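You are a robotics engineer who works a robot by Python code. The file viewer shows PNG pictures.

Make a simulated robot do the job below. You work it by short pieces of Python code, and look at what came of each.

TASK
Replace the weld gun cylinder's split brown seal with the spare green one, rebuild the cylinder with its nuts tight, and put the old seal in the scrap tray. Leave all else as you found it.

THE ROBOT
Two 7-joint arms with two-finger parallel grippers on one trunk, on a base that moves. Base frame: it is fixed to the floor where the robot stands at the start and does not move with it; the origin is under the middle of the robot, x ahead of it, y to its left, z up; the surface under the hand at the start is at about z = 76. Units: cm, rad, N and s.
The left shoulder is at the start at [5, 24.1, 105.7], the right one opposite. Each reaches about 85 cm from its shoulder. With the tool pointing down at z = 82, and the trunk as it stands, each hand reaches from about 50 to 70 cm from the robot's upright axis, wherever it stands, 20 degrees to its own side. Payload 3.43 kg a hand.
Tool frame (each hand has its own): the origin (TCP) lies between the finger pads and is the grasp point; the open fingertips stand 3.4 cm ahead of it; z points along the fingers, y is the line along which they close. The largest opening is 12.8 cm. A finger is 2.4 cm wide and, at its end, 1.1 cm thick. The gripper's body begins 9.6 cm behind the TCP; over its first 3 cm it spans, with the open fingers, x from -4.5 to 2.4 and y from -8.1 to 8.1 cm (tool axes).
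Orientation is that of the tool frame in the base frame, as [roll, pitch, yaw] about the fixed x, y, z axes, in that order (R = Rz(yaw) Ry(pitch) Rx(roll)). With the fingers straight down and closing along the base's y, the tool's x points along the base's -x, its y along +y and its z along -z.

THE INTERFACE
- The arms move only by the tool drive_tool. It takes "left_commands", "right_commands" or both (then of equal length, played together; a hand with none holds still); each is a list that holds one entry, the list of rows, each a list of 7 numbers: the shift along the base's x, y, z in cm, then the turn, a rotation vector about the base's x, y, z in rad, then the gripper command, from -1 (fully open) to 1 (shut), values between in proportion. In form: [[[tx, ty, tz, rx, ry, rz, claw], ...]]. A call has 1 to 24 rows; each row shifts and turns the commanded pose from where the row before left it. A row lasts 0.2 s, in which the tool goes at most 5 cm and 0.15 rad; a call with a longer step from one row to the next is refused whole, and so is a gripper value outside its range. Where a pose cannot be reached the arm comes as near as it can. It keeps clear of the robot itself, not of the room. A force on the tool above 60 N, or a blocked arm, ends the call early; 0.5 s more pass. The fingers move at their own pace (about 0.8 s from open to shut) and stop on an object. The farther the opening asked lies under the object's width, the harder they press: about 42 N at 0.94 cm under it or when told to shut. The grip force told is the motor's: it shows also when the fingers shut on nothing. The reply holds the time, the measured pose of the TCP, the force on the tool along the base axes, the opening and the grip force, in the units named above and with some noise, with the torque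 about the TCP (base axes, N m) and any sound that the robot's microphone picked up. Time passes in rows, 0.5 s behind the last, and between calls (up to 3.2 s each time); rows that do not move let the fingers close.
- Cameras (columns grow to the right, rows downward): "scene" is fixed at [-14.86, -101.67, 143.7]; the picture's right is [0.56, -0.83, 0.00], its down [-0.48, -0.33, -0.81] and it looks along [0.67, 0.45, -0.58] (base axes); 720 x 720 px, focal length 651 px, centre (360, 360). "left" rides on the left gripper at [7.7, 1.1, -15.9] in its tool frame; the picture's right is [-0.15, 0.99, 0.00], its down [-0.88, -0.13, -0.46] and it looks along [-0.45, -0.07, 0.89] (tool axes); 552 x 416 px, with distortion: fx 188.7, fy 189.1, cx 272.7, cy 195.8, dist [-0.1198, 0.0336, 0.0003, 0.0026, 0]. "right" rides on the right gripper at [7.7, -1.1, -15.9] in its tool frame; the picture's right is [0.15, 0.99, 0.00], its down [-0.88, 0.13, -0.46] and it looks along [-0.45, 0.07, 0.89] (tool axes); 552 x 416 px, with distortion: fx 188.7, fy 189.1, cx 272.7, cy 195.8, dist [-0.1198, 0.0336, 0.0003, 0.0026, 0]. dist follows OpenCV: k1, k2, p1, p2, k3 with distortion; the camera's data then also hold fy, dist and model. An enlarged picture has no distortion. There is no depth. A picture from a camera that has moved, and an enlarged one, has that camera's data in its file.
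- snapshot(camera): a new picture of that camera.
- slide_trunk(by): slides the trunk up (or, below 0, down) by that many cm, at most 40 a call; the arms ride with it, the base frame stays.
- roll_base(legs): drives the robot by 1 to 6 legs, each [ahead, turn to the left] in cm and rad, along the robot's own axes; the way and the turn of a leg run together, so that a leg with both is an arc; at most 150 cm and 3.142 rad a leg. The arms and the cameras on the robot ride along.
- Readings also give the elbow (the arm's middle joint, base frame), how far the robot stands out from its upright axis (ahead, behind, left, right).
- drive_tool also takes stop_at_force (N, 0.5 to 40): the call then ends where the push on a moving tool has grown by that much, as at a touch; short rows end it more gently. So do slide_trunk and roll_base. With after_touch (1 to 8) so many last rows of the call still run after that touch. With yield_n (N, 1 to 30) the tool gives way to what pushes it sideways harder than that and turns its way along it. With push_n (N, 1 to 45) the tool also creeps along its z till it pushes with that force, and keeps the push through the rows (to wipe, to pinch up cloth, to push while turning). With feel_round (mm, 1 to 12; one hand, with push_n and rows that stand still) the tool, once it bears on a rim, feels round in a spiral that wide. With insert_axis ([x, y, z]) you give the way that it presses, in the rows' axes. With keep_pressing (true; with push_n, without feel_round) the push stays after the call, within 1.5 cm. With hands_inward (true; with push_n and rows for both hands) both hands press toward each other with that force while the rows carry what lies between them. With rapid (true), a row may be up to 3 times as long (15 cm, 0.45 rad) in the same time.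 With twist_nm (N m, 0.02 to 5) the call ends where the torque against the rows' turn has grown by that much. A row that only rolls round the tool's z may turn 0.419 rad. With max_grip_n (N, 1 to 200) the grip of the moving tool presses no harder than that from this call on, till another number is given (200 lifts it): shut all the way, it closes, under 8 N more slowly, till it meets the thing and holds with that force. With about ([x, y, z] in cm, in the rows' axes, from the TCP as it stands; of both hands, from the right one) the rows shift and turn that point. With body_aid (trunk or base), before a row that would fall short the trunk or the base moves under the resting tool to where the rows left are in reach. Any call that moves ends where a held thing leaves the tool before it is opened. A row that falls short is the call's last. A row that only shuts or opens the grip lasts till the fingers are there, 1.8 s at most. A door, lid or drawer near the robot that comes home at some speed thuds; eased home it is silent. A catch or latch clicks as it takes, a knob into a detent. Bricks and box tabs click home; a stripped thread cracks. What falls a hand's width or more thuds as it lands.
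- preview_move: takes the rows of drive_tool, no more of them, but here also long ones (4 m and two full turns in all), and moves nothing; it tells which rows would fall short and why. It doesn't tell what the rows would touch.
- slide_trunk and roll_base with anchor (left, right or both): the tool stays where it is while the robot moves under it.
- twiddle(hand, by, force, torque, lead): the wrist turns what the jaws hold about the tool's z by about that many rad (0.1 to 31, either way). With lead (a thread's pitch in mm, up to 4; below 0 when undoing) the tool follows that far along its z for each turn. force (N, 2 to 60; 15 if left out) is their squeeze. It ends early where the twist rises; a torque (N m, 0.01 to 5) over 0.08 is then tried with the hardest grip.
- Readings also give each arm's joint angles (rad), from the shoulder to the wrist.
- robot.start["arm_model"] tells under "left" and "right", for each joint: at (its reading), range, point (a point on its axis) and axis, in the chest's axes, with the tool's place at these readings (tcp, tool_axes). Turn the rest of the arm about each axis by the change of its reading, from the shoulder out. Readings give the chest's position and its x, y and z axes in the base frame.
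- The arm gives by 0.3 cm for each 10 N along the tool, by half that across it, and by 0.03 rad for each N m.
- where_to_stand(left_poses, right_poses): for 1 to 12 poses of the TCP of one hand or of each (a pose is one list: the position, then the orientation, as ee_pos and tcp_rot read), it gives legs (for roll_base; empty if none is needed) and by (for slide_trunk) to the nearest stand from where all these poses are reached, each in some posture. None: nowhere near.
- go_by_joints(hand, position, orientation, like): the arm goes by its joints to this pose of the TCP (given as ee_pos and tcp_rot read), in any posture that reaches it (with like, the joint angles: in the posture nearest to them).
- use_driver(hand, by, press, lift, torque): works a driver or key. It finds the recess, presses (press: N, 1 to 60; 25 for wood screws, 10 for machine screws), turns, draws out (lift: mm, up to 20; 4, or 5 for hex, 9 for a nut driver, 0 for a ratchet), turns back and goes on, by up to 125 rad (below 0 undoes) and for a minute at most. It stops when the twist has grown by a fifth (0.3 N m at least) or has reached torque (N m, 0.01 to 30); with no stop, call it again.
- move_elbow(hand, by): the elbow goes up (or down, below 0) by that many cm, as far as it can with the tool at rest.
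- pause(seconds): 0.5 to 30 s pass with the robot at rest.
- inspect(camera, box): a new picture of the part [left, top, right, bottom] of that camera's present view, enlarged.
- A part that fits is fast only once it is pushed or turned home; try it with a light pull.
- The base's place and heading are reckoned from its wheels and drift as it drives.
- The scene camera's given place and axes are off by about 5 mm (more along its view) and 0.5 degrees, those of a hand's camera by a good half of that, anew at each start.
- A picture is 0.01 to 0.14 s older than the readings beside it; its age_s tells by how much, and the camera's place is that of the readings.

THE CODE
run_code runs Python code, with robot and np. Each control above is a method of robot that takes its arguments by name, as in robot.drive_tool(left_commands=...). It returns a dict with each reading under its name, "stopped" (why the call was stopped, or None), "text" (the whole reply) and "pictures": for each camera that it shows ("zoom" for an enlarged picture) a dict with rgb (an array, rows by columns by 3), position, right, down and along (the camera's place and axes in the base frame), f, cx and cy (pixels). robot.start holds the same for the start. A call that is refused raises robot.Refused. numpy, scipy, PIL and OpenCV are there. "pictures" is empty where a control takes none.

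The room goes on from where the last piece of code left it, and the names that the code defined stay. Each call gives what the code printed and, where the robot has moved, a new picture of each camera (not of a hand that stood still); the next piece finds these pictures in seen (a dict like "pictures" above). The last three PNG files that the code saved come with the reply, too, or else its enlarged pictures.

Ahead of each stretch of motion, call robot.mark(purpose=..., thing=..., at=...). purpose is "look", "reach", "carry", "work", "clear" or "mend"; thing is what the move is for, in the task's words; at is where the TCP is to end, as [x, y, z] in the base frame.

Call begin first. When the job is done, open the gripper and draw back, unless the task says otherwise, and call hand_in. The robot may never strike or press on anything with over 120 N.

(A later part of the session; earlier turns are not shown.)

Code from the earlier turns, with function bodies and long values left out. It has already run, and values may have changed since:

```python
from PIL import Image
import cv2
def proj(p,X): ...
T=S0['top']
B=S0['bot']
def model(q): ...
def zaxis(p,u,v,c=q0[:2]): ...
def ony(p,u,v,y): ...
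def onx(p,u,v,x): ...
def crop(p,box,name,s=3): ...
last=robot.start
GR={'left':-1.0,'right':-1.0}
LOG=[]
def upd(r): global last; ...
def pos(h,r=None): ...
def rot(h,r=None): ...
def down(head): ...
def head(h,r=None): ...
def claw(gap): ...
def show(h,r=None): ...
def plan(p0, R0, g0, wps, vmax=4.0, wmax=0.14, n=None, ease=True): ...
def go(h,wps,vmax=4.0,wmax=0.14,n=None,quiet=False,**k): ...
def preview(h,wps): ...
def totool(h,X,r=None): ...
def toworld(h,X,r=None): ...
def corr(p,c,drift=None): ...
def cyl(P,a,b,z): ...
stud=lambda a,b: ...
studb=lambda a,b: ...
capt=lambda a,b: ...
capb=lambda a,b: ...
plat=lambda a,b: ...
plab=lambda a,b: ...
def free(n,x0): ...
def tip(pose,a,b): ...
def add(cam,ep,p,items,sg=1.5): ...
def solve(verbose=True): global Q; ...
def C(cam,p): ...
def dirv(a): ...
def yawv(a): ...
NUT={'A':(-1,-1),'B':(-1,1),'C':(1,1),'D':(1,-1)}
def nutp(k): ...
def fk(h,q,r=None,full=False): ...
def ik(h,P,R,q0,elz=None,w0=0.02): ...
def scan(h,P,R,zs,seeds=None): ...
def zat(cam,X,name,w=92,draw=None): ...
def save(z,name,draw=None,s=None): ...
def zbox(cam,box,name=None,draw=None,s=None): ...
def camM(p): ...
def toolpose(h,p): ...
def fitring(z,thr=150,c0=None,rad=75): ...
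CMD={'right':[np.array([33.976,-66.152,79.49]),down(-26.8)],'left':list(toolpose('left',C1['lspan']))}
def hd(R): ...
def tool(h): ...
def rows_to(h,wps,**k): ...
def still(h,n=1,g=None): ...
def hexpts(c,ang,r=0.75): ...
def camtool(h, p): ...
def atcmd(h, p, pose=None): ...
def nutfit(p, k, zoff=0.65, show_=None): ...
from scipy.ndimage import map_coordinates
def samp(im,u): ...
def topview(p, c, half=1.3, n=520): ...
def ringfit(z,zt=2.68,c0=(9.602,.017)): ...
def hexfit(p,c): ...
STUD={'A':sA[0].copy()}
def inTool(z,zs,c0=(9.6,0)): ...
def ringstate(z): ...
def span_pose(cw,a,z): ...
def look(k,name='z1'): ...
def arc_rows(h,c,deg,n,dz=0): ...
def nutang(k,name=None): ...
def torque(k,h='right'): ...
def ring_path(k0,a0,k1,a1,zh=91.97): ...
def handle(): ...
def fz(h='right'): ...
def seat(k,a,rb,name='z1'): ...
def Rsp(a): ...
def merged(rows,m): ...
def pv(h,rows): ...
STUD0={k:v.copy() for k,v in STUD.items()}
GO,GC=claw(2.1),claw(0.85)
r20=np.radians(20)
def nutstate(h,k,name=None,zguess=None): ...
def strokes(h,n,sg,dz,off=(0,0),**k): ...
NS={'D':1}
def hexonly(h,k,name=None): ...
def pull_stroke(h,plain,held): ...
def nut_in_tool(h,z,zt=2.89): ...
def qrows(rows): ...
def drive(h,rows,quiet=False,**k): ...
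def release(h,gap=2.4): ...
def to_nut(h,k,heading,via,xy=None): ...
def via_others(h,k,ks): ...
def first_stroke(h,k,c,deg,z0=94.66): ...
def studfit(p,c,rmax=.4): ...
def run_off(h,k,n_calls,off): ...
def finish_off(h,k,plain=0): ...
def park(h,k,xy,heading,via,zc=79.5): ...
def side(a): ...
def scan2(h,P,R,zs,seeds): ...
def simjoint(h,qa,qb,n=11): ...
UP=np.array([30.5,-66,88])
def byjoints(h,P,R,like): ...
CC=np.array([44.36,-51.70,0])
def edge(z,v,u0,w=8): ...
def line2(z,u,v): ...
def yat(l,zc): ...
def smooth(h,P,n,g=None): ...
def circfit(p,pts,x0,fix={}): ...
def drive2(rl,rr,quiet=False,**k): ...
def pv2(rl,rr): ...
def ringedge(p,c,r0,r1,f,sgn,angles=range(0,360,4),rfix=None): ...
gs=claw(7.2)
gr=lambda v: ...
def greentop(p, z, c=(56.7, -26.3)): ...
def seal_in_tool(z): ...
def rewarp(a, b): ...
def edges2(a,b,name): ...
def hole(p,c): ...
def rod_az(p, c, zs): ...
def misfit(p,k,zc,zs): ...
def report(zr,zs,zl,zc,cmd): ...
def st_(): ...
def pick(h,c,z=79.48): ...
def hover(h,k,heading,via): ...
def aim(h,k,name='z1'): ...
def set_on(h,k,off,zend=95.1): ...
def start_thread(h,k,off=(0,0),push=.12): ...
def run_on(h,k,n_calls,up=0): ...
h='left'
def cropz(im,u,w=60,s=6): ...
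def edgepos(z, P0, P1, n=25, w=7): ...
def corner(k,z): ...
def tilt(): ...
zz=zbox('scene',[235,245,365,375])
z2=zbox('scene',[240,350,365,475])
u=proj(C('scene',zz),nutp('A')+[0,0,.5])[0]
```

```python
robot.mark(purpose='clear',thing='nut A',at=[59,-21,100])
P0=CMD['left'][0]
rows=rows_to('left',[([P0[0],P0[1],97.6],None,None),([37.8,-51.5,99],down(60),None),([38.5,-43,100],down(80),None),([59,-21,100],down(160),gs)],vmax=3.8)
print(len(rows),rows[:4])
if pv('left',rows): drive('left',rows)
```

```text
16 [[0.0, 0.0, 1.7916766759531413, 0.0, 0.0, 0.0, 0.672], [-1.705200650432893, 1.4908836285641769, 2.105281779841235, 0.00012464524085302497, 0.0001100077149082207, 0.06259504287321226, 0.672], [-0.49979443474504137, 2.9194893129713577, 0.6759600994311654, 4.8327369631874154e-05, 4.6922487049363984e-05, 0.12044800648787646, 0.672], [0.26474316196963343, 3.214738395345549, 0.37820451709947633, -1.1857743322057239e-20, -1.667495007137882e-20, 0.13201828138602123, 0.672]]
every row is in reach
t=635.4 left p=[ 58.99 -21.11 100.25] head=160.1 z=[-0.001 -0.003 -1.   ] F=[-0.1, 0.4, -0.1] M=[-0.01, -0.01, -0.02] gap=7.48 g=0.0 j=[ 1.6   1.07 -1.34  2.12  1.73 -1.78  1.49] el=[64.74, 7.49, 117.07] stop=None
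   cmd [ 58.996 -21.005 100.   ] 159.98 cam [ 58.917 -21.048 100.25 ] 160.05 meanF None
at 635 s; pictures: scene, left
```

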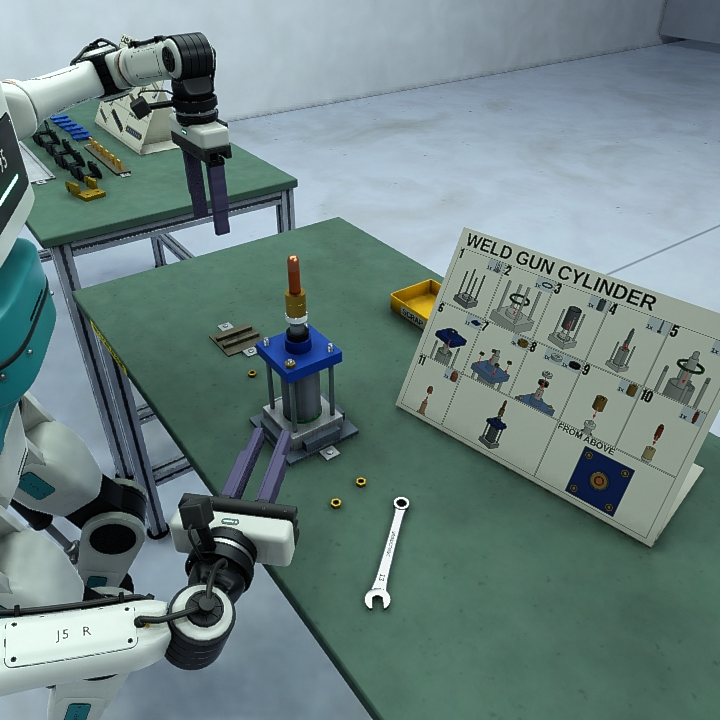

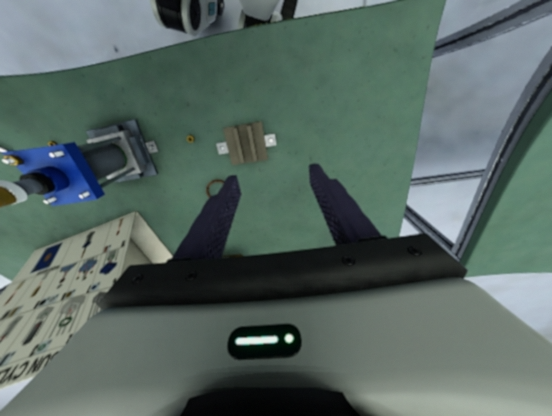

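```python
print(UP)
qa=np.array(last['right_joint angles']);qb=np.array([1.446,0.883,-1.536,1.694,1.485,-1.519,-2.487])
print(fk('right',qb)[0],hd(fk('right',qb)[1]))
simjoint('right',qa,qb)
print(tilt())
```

```text
[ 30.5 -66.   88. ]
[ 30.382 -66.048  88.1  ] -35.02199661638889
0.0 [ 28.  -59.3  87.3] [ 0.9   0.43 -0.  ] minz 82.8 cyl 8.9 el [-16. -53.  98.] wr [  7. -69.  87.]
0.1 [ 33.5 -64.2  90.6] [0.97 0.22 0.08] minz 85.1 cyl 4.8 el [-14. -54.  98.] wr [ 11. -69.  89.]
0.2 [ 37.7 -68.8  92.9] [1.   0.03 0.09] minz 87.2 cyl 6.5 el [-12. -56.  98.] wr [ 14. -69.  91.]
0.3 [ 40.9 -72.5  93.7] [ 0.99 -0.14  0.03] minz 88.9 cyl 11.1 el [-10. -58.  99.] wr [ 17. -69.  93.]
0.4 [ 43.2 -75.   93.2] [ 0.96 -0.25 -0.09] minz 89.8 cyl 13.6 el [ -8. -59. 100.] wr [ 20. -69.  95.]
0.5 [ 44.6 -76.   91.6] [ 0.91 -0.31 -0.27] minz 88.2 cyl 12.7 el [ -6. -61. 101.] wr [ 23. -69.  98.]
0.6 [ 44.7 -75.6  89.6] [ 0.82 -0.32 -0.47] minz 85.5 cyl 12.3 el [ -4. -62. 103.] wr [ 25. -68. 101.]
0.7 [ 43.4 -73.9  87.6] [ 0.69 -0.27 -0.67] minz 83.2 cyl 10.9 el [ -3. -63. 105.] wr [ 27. -68. 104.]
0.8 [ 40.4 -71.5  86.3] [ 0.5  -0.19 -0.84] minz 82.0 cyl 9.0 el [ -1. -64. 108.] wr [ 29. -67. 106.]
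0.9 [ 36.  -68.7  86.4] [ 0.27 -0.09 -0.96] minz 82.4 cyl 7.8 el [ -0. -65. 111.] wr [ 30. -67. 109.]
1.0 [ 30.4 -66.   88.1] [ 0.  0. -1.] minz 84.7 cyl 9.0 el [  0. -65. 113.] wr [ 30. -66. 112.]
{'far edge near C': np.float64(-0.2), 'far edge near D': np.float64(0.15), 'AD low near A': np.float64(-0.16), 'AD low near D': np.float64(-0.07), 'AB low near A': np.float64(0.31), 'AB low near B': np.float64(-0.07)}
at 635 s; pictures: 864_zoom.png, 865_zoom.png
```

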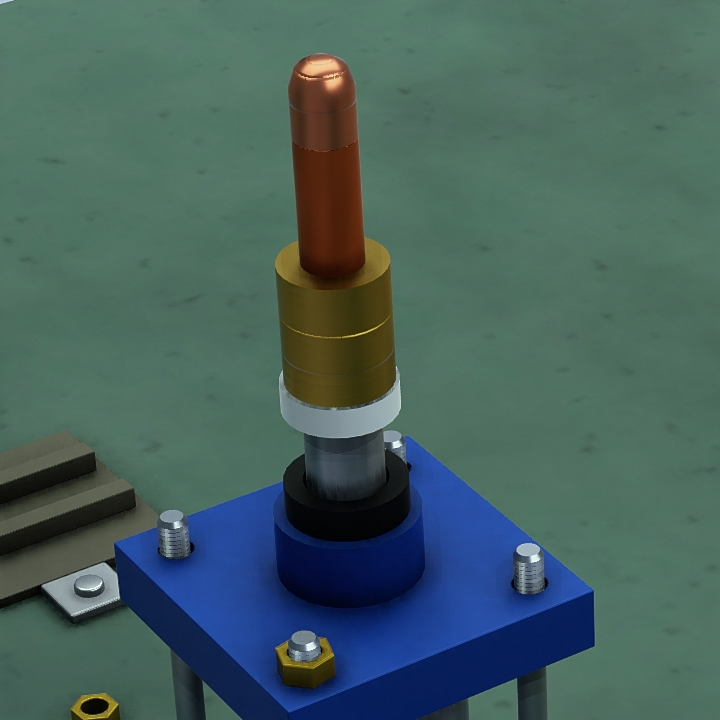

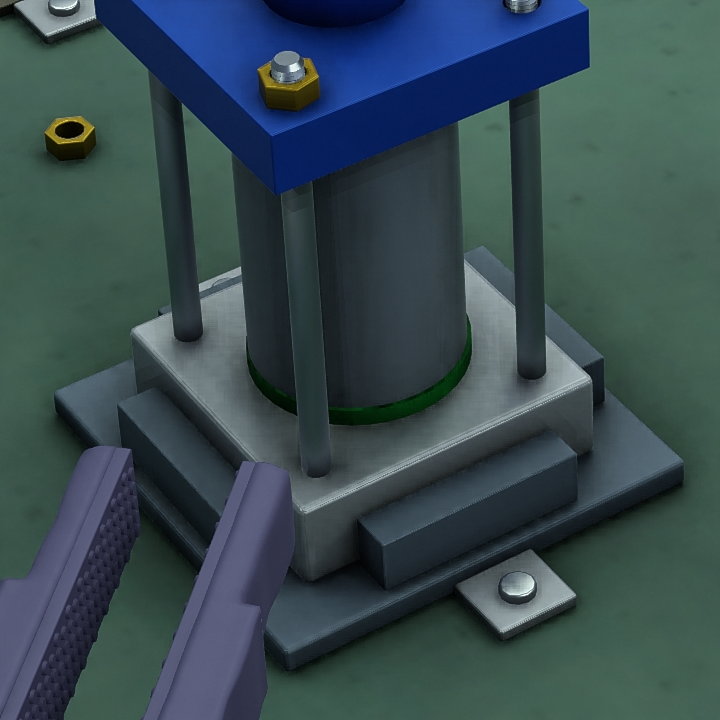

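```python
h='right'
robot.mark(purpose='reach',thing='nut B',at=[34.3,-65.3,79.48])
byjoints('right',UP,down(-35),qb)
if not last['stopped']:
    rows=rows_to(h,[([34.3,-65.3,83.5],None,None),([34.3,-65.3,80.7],None,None)],vmax=2.5)+still(h,2)
    drive(h,rows)
    z=zat(h,[34.3,-65.3,76.5],'z1');pc=C(h,atcmd(h,z,CMD[h]));hx=hexfit(pc,np.array([34.3,-65.3,76.65]));print(hx)
```

```text
t=639.4 right p=[ 30.5  -66.02  88.03] head=-35.2 z=[ 0.001 -0.002 -1.   ] F=[0.0, 0.4, 0.2] M=[0.02, -0.02, -0.01] gap=2.38 g=0.2 j=[ 1.42  0.88 -1.49  1.7   1.47 -1.55 -2.48] el=[0.39, -65.41, 112.65] stop=None
t=640.8 right p=[ 34.33 -65.29  80.68] head=-35.2 z=[ 0.001 -0.002 -1.   ] F=[0.2, -1.2, -0.5] M=[-0.03, -0.03, 0.0] gap=2.38 g=0.0 j=[ 1.3   0.73 -1.53  1.54  1.37 -1.42 -2.48] el=[4.56, -64.65, 109.01] stop=None
   cmd [ 34.3 -65.3  80.7] -35.0 cam [ 34.303 -65.183  80.794] -35.13 meanF [-0.07, -0.27, -0.47]
[ 34.413 -65.316   0.645  24.997   0.004]
at 641 s; pictures: scene, right, z1.png
```

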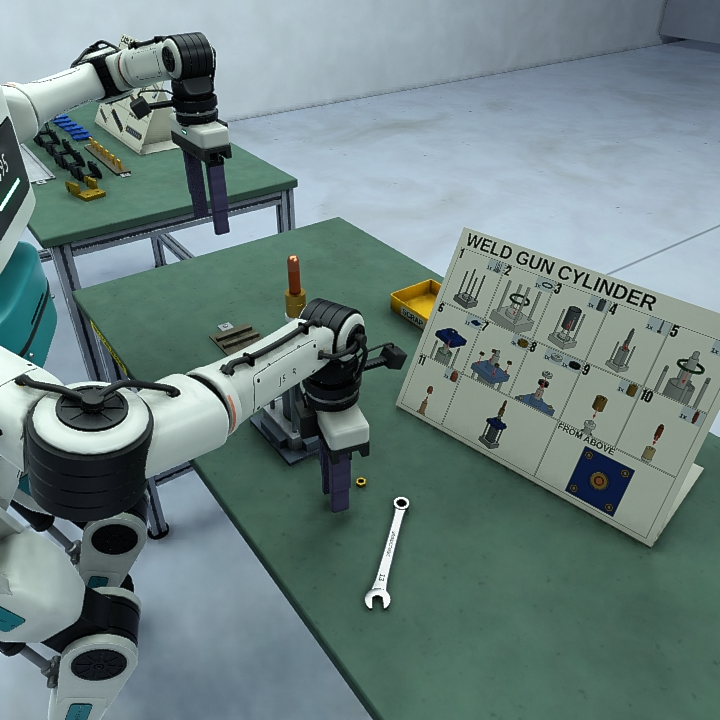

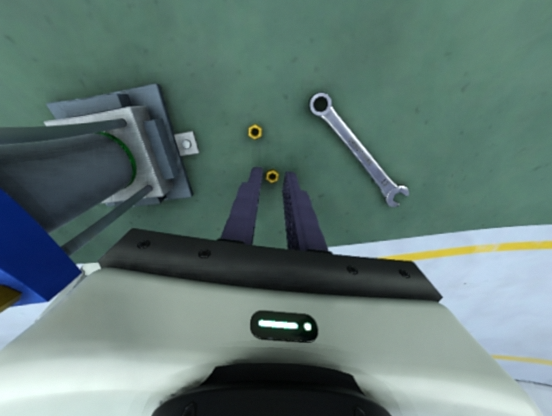

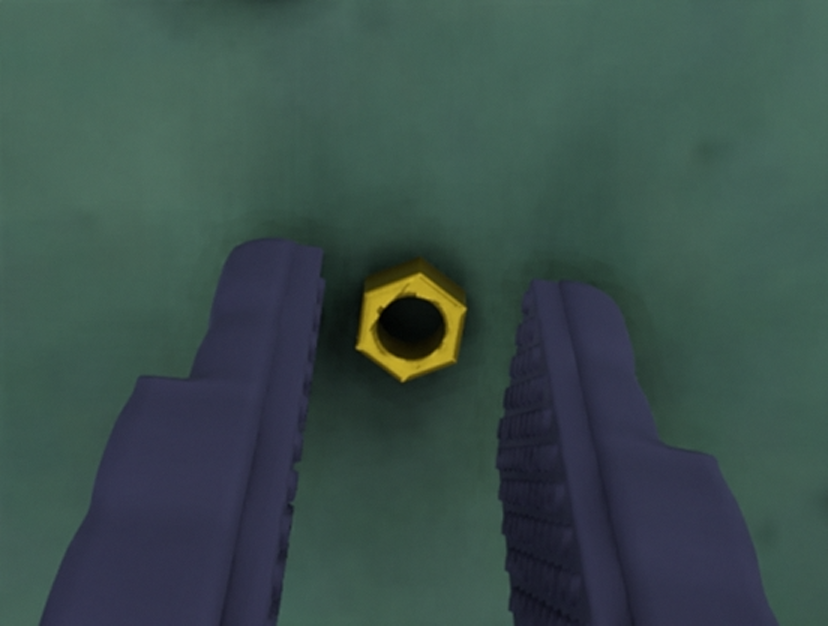

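```python
if pick(h,hx):
    res=hover(h,'B',-35,[([34.2,-65.2,83],None,None),([33.3,-62,90],None,None),([33.5,-53,96],None,None),([38.5,-46.5,97.3],None,None)])
    print(STUD['B'],STUD0['B'])
```

```text
picked [-0.06  -0.016  0.638  0.077  0.012] 1.21 24.8 [0.1, 0.2, 0.7]
every row is in reach
t=646.0 right p=[ 42.28 -47.56  95.94] head=-35.1 z=[-0. -0. -1.] F=[-0.2, -0.1, -0.6] M=[-0.01, -0.06, -0.01] gap=1.21 g=25.4 j=[ 1.55  0.36 -1.44  1.69  1.57 -1.7  -1.97] el=[15.62, -61.78, 115.83] stop=None
   cmd [ 42.3  -47.52  96.  ] -35.0 cam [ 42.4   -47.712  96.054] -35.05 meanF [0.06, -0.05, 0.34]
nut [-0.062 -0.016  0.636 59.04   0.011] [ 42.259 -47.472  92.46 ] stud by others [('C', array([ 42.279, -47.281])), ('D', array([ 42.281, -47.339]))]
[ 42.3   -47.52   92.169] [ 42.36  -47.565  92.169]
at 646 s; pictures: scene, right, z1.png
```

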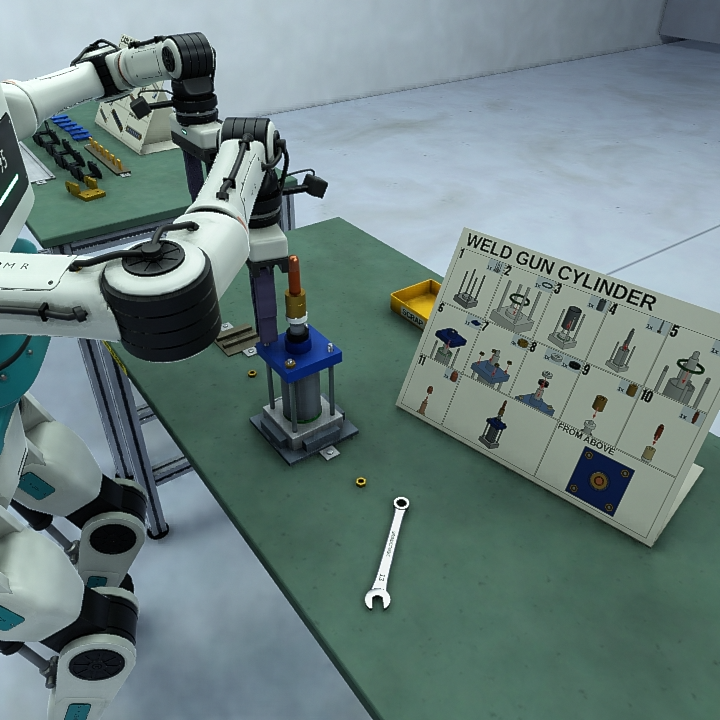

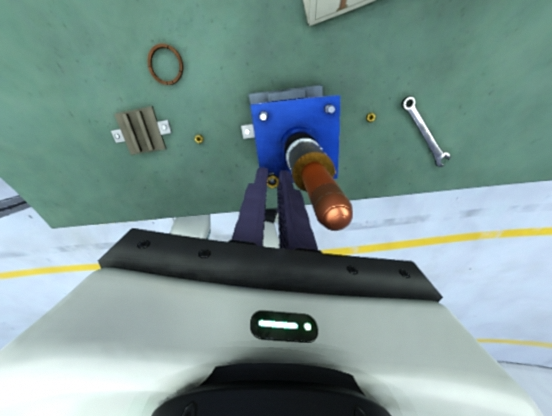

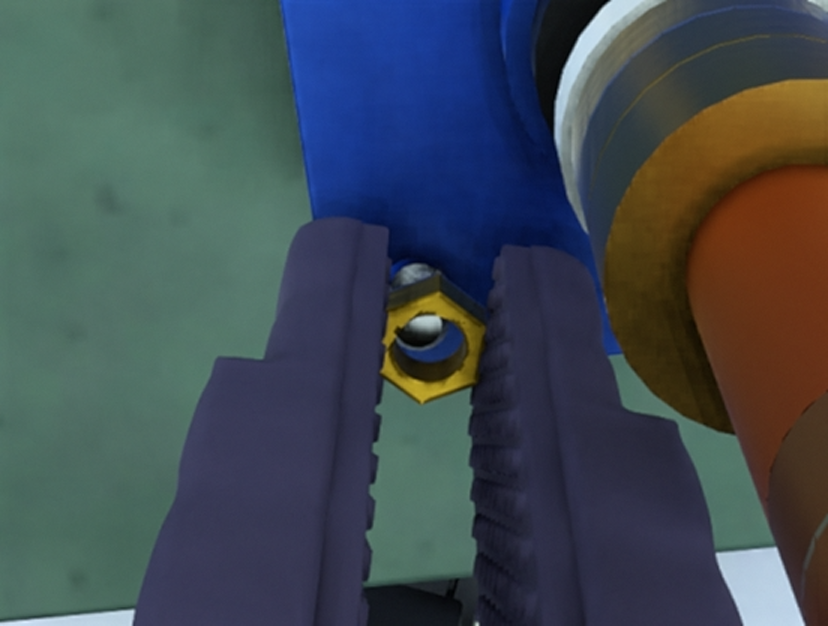

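```python
def overlay(h,k,z,cs,nb,name='z1',s=4):
    pc=C(h,atcmd(h,z,CMD[h]));u0=proj(pc,nb)[0];im=cropz(z['rgb'],u0,80,s);x,y=int(u0[0])-80,int(u0[1])-80
    a=np.radians(np.arange(0,360,12));cir=np.c_[np.cos(a),np.sin(a),0*a]
    for c,col in zip(cs,[(255,0,0),(0,255,0),(0,255,255)]):
        for u in proj(pc,np.r_[c[:2],Q['zs']]+.3*cir): cv2.circle(im,(int(round((u[0]-x)*s)),int(round((u[1]-y)*s))),1,col,-1)
    Image.fromarray(im).save(name+'.png')
z,nb,est=aim(h,'B',None)
overlay(h,'B',z,[np.mean([e[1] for e in est],0),nb],nb)
```

```text
nut [-0.06  -0.015  0.637 59.07   0.01 ] [ 42.26  -47.473  92.46 ] stud by others [('C', array([ 42.279, -47.281])), ('D', array([ 42.281, -47.339]))]
at 646 s; pictures: z1.png
```

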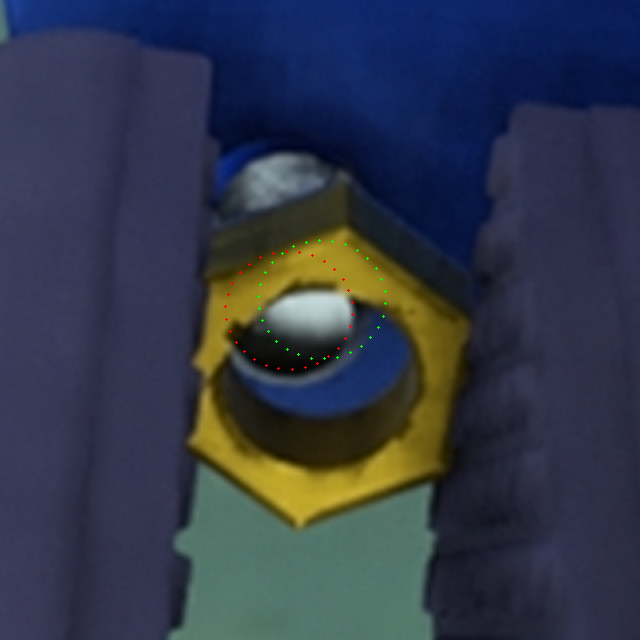

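```python
robot.mark(purpose='work',thing='screw on nut B',at=[42.3,-47.4,94.66])
g=GR[h]
drive(h,[[.02,.13,-.15,0,0,0,g]]+still(h,2),quiet=True)
z,nb,est=aim(h,'B',None);e=np.mean([e_[1] for e_ in est],0)-nb[:2];print(e)
if np.linalg.norm(e)<.12:
    dz=CMD[h][0][2]-95.1
    drive(h,[[e[0]*.6,e[1]*.6,-dz/7,0,0,0,g]]+[[0,0,-dz/7,0,0,0,g]]*6+still(h,2),stop_at_force=5)
    z,nb,est=aim(h,'B',None)
overlay(h,'B',z,[np.mean([e[1] for e in est],0),nb],nb)
```

```text
nut [-0.06  -0.019  0.638 59.906  0.009] [ 42.282 -47.34   92.31 ] stud by others [('C', array([ 42.265, -47.357])), ('D', array([ 42.276, -47.395]))]
[-0.011 -0.036]
t=648.9 right p=[ 42.33 -47.58  95.25] head=-35.2 z=[-0. -0. -1.] F=[0.1, -1.2, 0.5] M=[-0.03, -0.03, -0.01] gap=1.21 g=25.0 j=[ 1.54  0.36 -1.44  1.69  1.56 -1.69 -1.97] el=[16.13, -61.71, 115.29] stop=stopped in row 8 (right hand): the force on the tool changed by as much as was asked; the commanded pose now lies on the row's line, as far along as the tool got
   cmd [ 42.31  -47.41   95.283] -35.0 cam [ 42.379 -47.52   95.313] -35.06 meanF None
nut [-0.045 -0.024  0.64  59.824  0.009] [ 42.286 -47.365  91.743] stud by others [('C', array([ 42.269, -47.33 ])), ('D', array([ 42.293, -47.348]))]
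at 649 s; pictures: scene, right, z1.png
```

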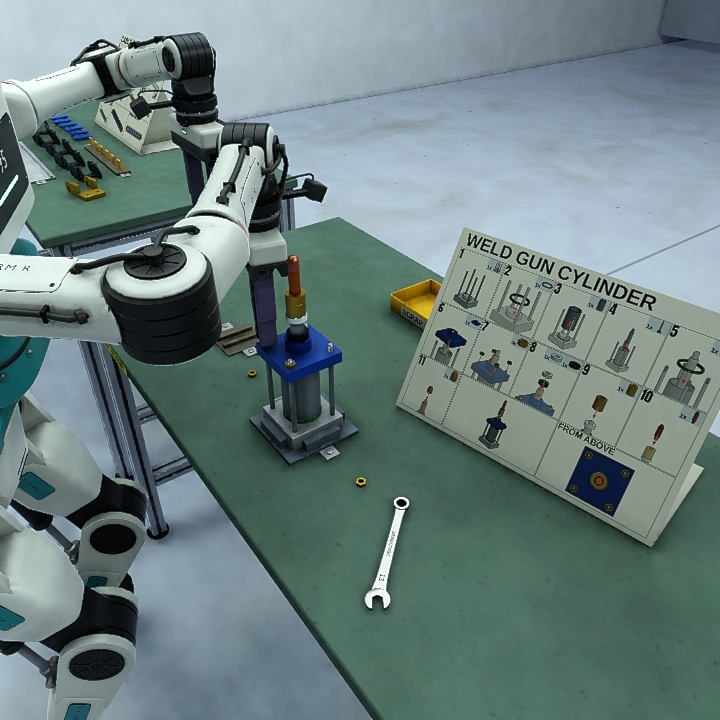

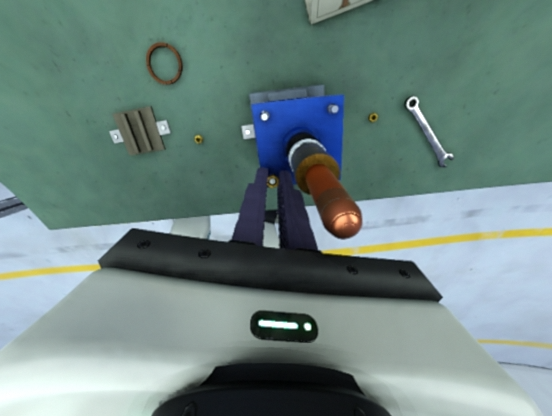

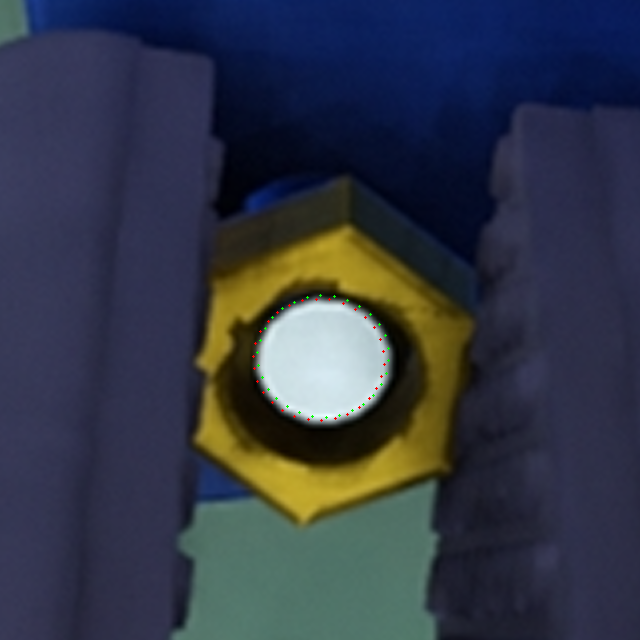

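```python
ok=start_thread(h,'B',off=(-.02,0));print(ok)
z=zat(h,STUD['B'],'z1');print(nut_in_tool(h,z)[0])
```

```text
t=655.2 right p=[ 42.32 -47.56  95.16] head=-95.2 z=[-0.003  0.003 -1.   ] F=[-0.9, 0.3, -5.1] M=[0.02, -0.01, 0.01] gap=1.26 g=15.0 j=[ 1.53  0.36 -1.43  1.69  1.55 -1.7  -0.92] el=[16.0, -61.73, 115.02] stop=None
   cmd [ 42.29  -47.41   95.423] -94.99 cam [ 42.351 -47.543  95.255] -95.09 meanF [-0.45, 0.4, -4.81]
True
[-0.067 -0.027  0.643  0.18   0.009]
at 655 s; pictures: scene, right, z1.png
```

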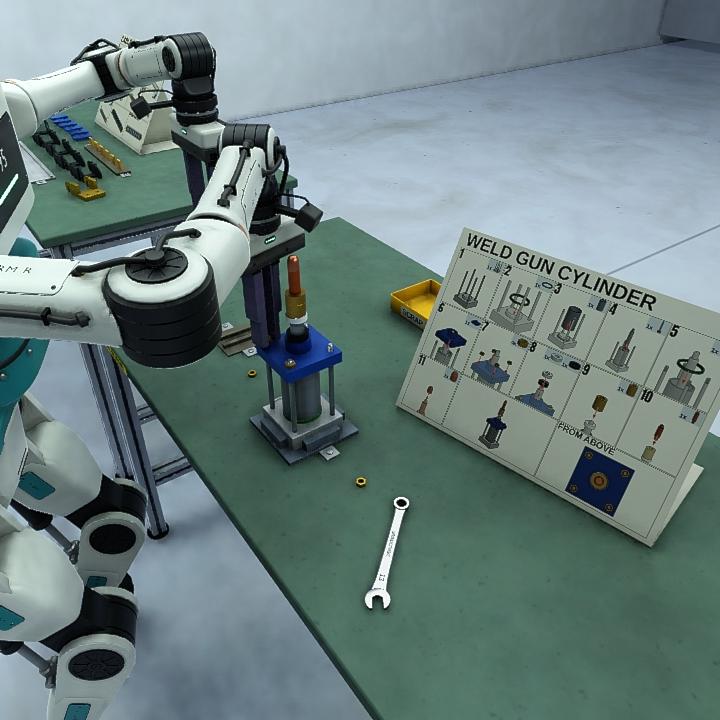

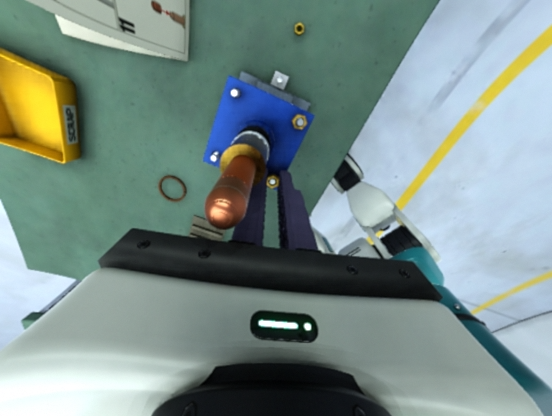

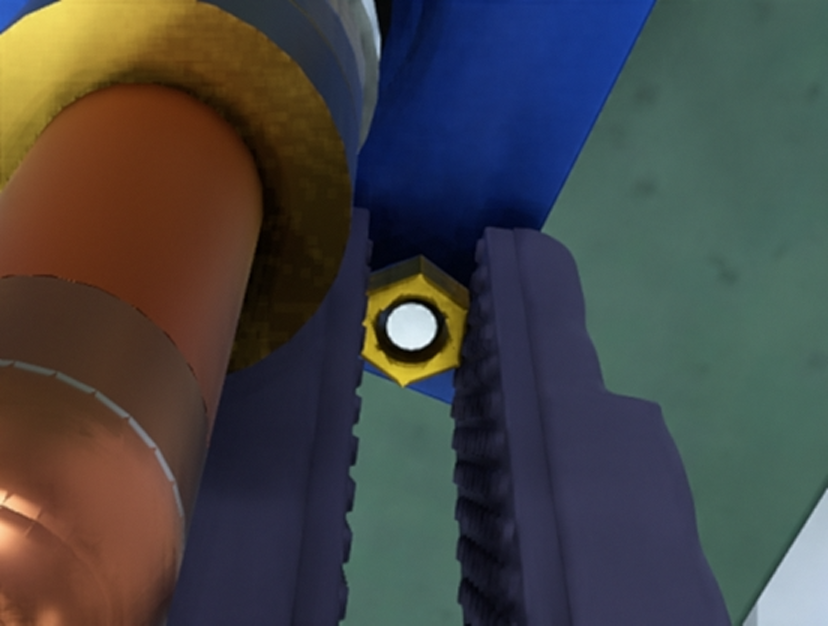

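```python
ok=run_on(h,'B',8);print(ok,NS)
```

```text
6 665.8 [-0.7, 0.6, -1.1] None [ 42.204 -47.323   0.649  25.037   0.004] [-0.09  0.09] 95.15 95.16
9 673.5 [-1.2, 0.5, -0.3] None [ 42.178 -47.371   0.648  25.68    0.004] [-0.11  0.04] 95.11 95.1
12 681.6 [0.3, -1.1, 0.3] None [ 42.269 -47.409   0.646  24.634   0.003] [-0.02  0.  ] 95.05 95.04
15 689.5 [-0.2, -0.3, 0.1] None {'stud': array([ 42.23, -47.34]), 'r': np.float64(0.302), 'rise': np.float64(0.274), 'ang': np.float64(26.6), 'ap': np.float64(0.65), 'res': np.float64(0.003), 'lat': 0.004} [-0.06  0.07] 95.02 94.98
18 697.4 [0.4, -1.2, -0.3] None {'stud': array([ 42.175, -47.39 ]), 'r': np.float64(0.302), 'rise': np.float64(0.213), 'ang': np.float64(25.6), 'ap': np.float64(0.649), 'res': np.float64(0.004), 'lat': 0.004} [-0.12  0.02] 94.96 94.92
21 705.9 [-0.6, 0.6, 0.8] None {'stud': array([ 42.227, -47.414]), 'r': np.float64(0.301), 'rise': np.float64(0.151), 'ang': np.float64(24.6), 'ap': np.float64(0.647), 'res': np.float64(0.003), 'lat': 0.004} [-0.06 -0.  ] 94.98 94.86
24 714.3 [0.6, 0.2, -0.1] None {'stud': array([ 42.256, -47.334]), 'r': np.float64(0.302), 'rise': np.float64(0.087), 'ang': np.float64(25.2), 'ap': np.float64(0.648), 'res': np.float64(0.003), 'lat': 0.002} [-0.03  0.08] 94.82 94.8
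27 722.4 [0.2, 0.1, -0.3] None {'stud': array([ 42.181, -47.432]), 'r': np.float64(0.302), 'rise': np.float64(0.032), 'ang': np.float64(24.3), 'ap': np.float64(0.648), 'res': np.float64(0.003), 'lat': 0.003} [-0.11 -0.02] 94.74 94.74
True {'D': 33, 'C': 30, 'B': 27, 'A': 30}
at 722 s; pictures: scene, right, z1.png
```

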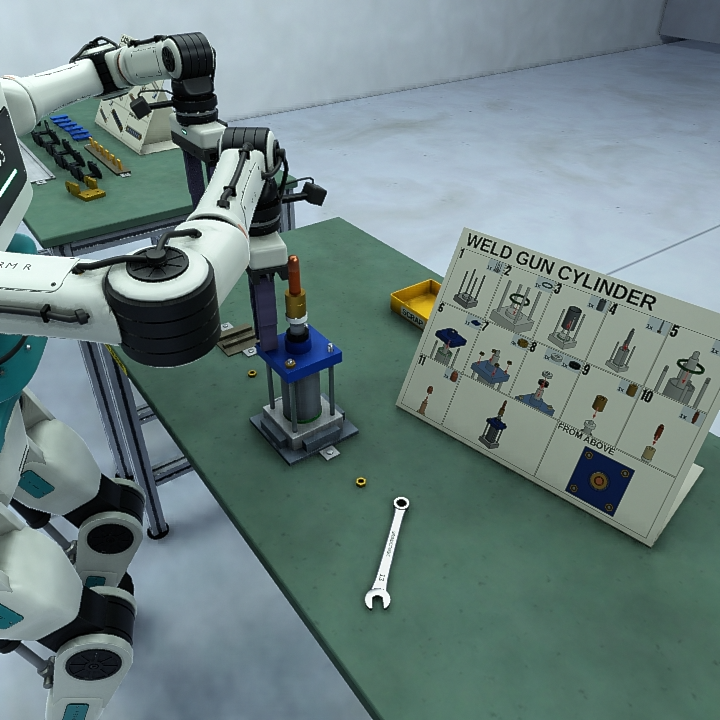

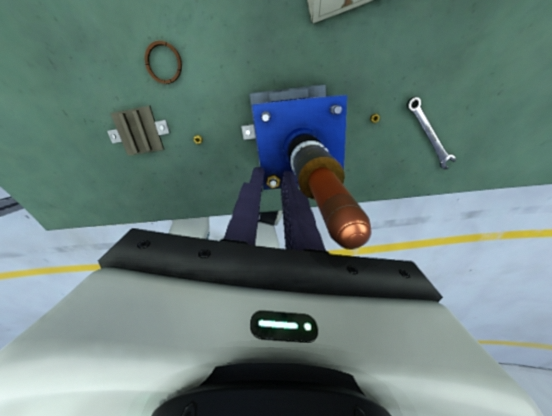

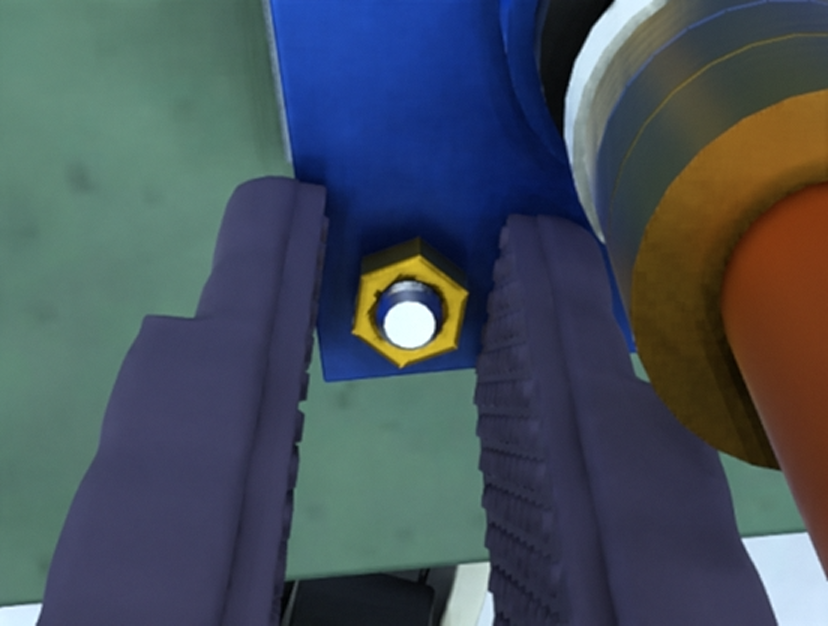

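```python
strokes(h,2,-1,-.0208)
drive(h,[[0,0,0,0,0,0,GC]]+[[0,0,-.005,0,0,-np.radians(15),GC]]*2+[[0,0,0,0,0,0,GO]],quiet=True);NS['B']=29.5
print(last['stopped'],last['right_force'],last['right_moment'],nutstate(h,'B','z1'))
```

```text
None [-0.3, -0.5, -0.2] [0.03, -0.02, 0.02] {'stud': array([ 42.594, -46.846]), 'r': np.float64(0.244), 'rise': np.float64(0.145), 'ang': np.float64(28.1), 'ap': np.float64(0.643), 'res': np.float64(0.058), 'lat': 0.047}
at 730 s; pictures: scene, right, z1.png
```

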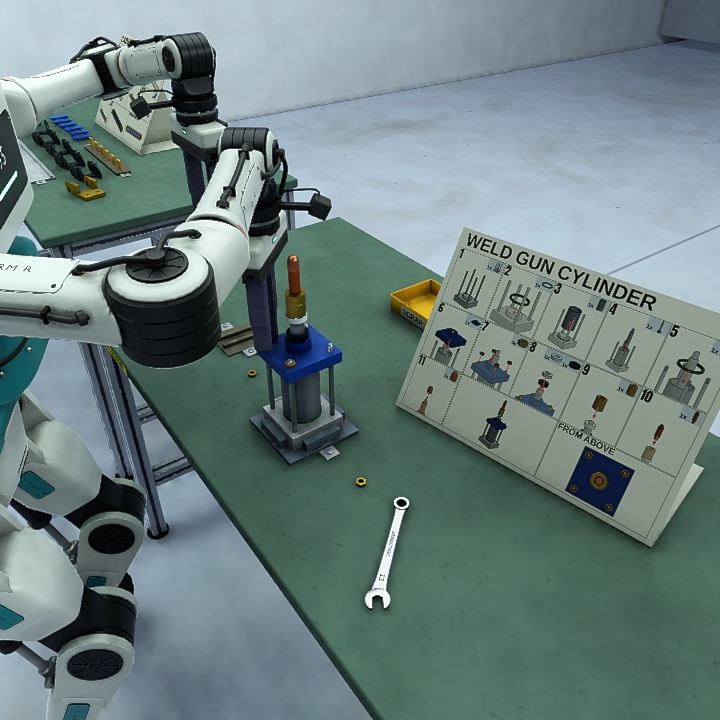

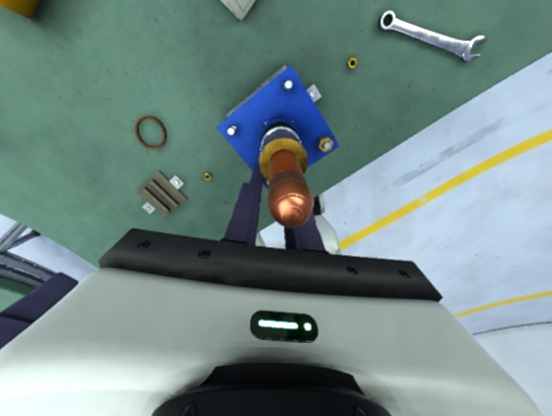

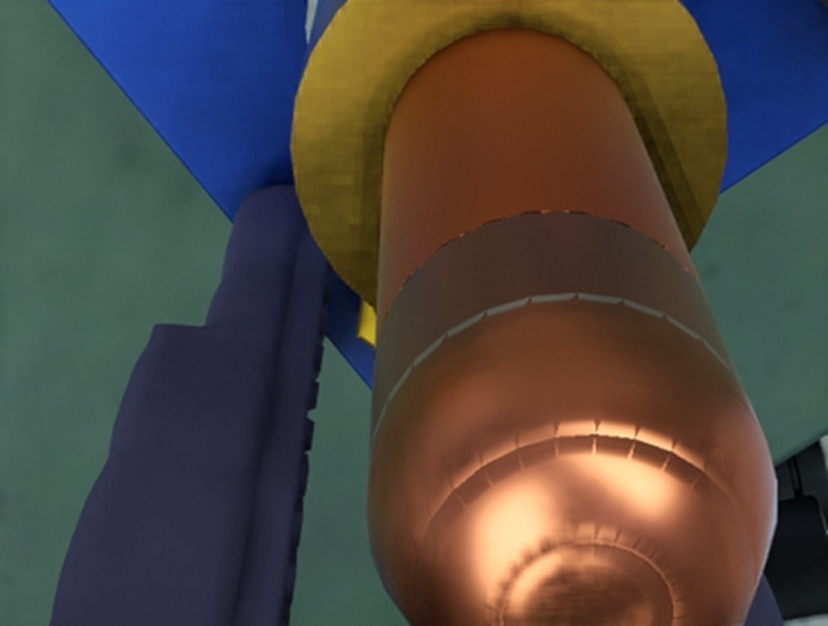

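```python
def armclear(h,poses,q=None):
    q=np.array(last[h+'_joint angles']) if q is None else q
    E=np.array([[CC[0],CC[1],z] for z in np.arange(92,105.6,1.5)])
    for P,R in poses:
        q,e,el=ik(h,np.array(P,float),R,q);pts=fk(h,q,full=True)[2];F=np.linspace(pts[3],pts[5],30)
        print(np.round(P,1),'err',round(e,2),'j',q.round(2),'el',el.round(1),'wr',pts[5].round(1),'forearm-electrode',np.linalg.norm(F[:,None]-E[None],axis=2).min().round(1))
    return q
armclear(h,[([42.3,-47.4,97.6],down(295)),([45,-42,97.6],down(280)),([50,-36.3,94],down(255)),([50,-36,87],down(255)),([50,-36,79.5],down(255))])
for r in LOG:
    if np.linalg.norm(np.array(r['right_ee_pos'])-[50,-36,79.5])<1: print(r['time_s'],r['right_joint angles'],r['right_elbow'],r['left_ee_pos'])
```

```text
[ 42.3 -47.4  97.6] err 0.0 j [ 1.56  0.36 -1.41  1.69  1.58 -1.73 -1.45] el [ 16.2 -61.5 116.4] wr [ 42.3 -47.4 121.2] forearm-electrode 16.2
[ 45.  -42.   97.6] err 0.0 j [ 1.57  0.19 -1.42  1.62  1.58 -1.72 -1.08] el [ 20.4 -58.7 116.7] wr [ 45.  -42.  121.2] forearm-electrode 16.5
[ 50.  -36.3  94. ] err 0.0 j [ 1.52 -0.04 -1.47  1.41  1.51 -1.66 -0.63] el [ 25.5 -53.5 115.1] wr [ 50.  -36.3 117.6] forearm-electrode 14.4
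[ 50 -36  87] err 0.0 j [ 1.41 -0.04 -1.57  1.39  1.41 -1.55 -0.64] el [ 25.3 -53.1 111.5] wr [ 50.  -36.  110.6] forearm-electrode 11.1
[ 50.  -36.   79.5] err 0.0 j [ 1.29 -0.06 -1.66  1.31  1.32 -1.43 -0.67] el [ 25.  -52.1 107.8] wr [ 50.  -36.  103.1] forearm-electrode 10.1
265.7 [1.356, -0.066, -1.709, 1.332, 1.386, -1.401, -0.644] [25.14, -52.49, 109.26] [58.89, -20.93, 100.05]
267.6 [1.342, -0.068, -1.716, 1.321, 1.375, -1.391, -0.649] [25.64, -52.39, 108.72] [58.89, -20.93, 100.03]
268.3 [1.342, -0.068, -1.716, 1.321, 1.375, -1.391, -0.649] [25.64, -52.39, 108.72] [58.89, -20.94, 100.04]
at 730 s; pictures: none, as the robot has not moved
```

```python
robot.mark(purpose='reach',thing='nut C',at=[50,-36,79.48])
P0=CMD[h][0]
drive(h,[[0,0,.8,0,0,0,GO],[0,0,1.6,0,0,0,GO]],quiet=True) if False else None
rows=[[0,0,.9,0,0,0,GO]]+plan(P0+[0,0,.9],CMD[h][1],GO,[([P0[0],P0[1]+.2,97.6],None,None),([45,-42,97.6],down(280),None),([50,-36.3,94],down(255),claw(2.4)),([50,-36,85],None,None),([50,-36,80.7],None,None)],vmax=3.4)+still(h,2,claw(2.4))
if pv(h,rows):
    drive(h,rows)
    z=zat(h,[50,-36,76.5],'z1');pc=C(h,atcmd(h,z,CMD[h]));hx=hexfit(pc,np.array([50,-36,76.65]));print(hx)
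    print(tilt())
```

```text
every row is in reach
t=732.6 right p=[ 50.09 -36.1   80.71] head=-105.4 z=[-0.003 -0.005 -1.   ] F=[0.3, -0.2, 0.3] M=[-0.01, 0.01, -0.01] gap=2.36 g=0.0 j=[ 1.33 -0.06 -1.65  1.34  1.34 -1.46 -0.65] el=[25.21, -52.54, 108.14] stop=None
   cmd [ 50.    -36.     80.702] -105.02 cam [ 50.103 -36.094  80.757] -105.28 meanF [-0.11, -0.19, -0.47]
[ 50.001 -35.901   0.641  15.375   0.006]
{'far edge near C': np.float64(0.0), 'far edge near D': np.float64(0.24), 'AD low near A': np.float64(-0.07), 'AD low near D': np.float64(-0.02), 'AB low near A': np.float64(0.35), 'AB low near B': np.float64(0.12)}
at 733 s; pictures: scene, right, z1.png
```

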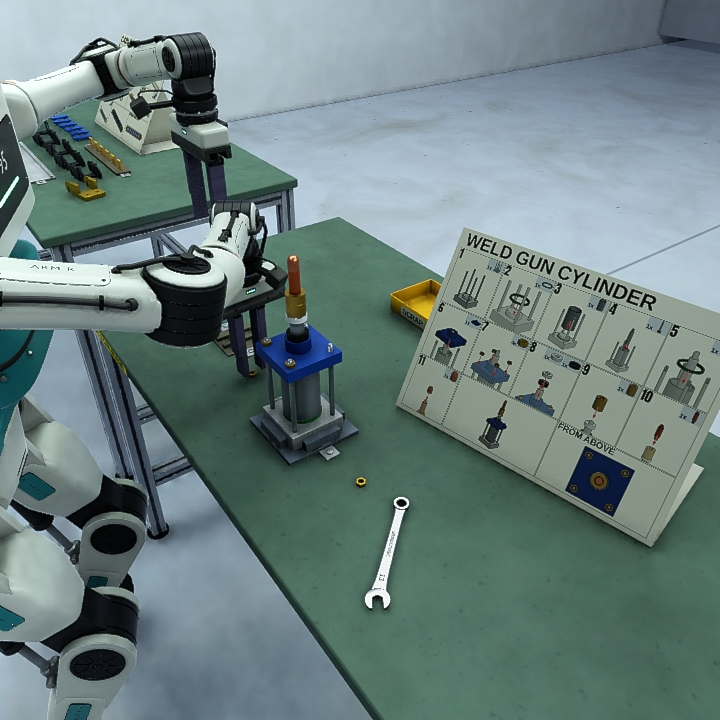

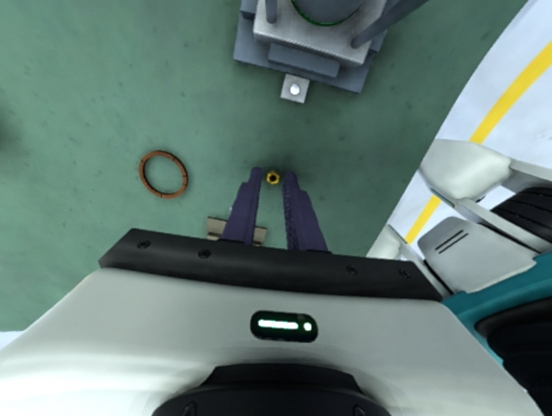

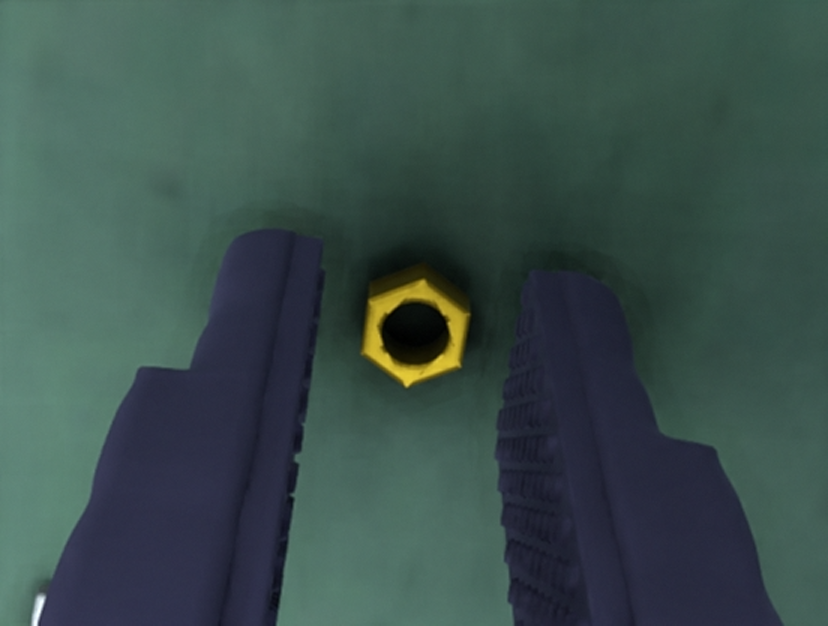

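```python
zz=zbox('scene',[235,245,365,375]);ims=[]
for k in 'AB':
    u=proj(C('scene',zz),nutp(k)+[0,0,.5])[0];ims.append(np.hstack([cropz(zz['rgb'],u,40,6),cropz(rewarp(zz,T),u,40,6)]))
Image.fromarray(np.vstack(ims)).save('z2.png');ZAB=zz
if pick(h,hx):
    res=hover(h,'C',235,[([50,-35.9,83],None,None),([50,-36,90],None,None),([50.3,-38,95.5],down(250),None),([49.8,-46,97.3],down(240),None)])
    if res: 
        z,nb,est=res
        overlay(h,'C',z,[np.mean([e[1] for e in est],0),nb],nb)
```

```text
picked [ 0.012 -0.006  0.62   0.438  0.013] 1.25 23.9 [-0.2, 0.1, 0.1]
every row is in reach
t=737.3 right p=[ 48.65 -49.95  96.23] head=-125.1 z=[-0.002 -0.001 -1.   ] F=[0.8, -0.3, -0.5] M=[-0.02, 0.01, 0.0] gap=1.25 g=24.0 j=[ 1.58  0.2  -1.44  1.35  1.55 -1.7  -0.58] el=[20.23, -59.18, 116.03] stop=None
   cmd [ 48.53  -49.76   96.002] -125.01 cam [ 48.675 -49.83   96.056] -125.01 meanF [0.08, -0.17, -0.4]
nut [ 0.03  -0.027  0.64  59.541  0.01 ] [ 48.535 -49.8    92.462] stud by others [('A', array([ 48.488, -49.667])), ('D', array([ 48.514, -49.658]))]
at 737 s; pictures: scene, right, z2.png, z1.png
```

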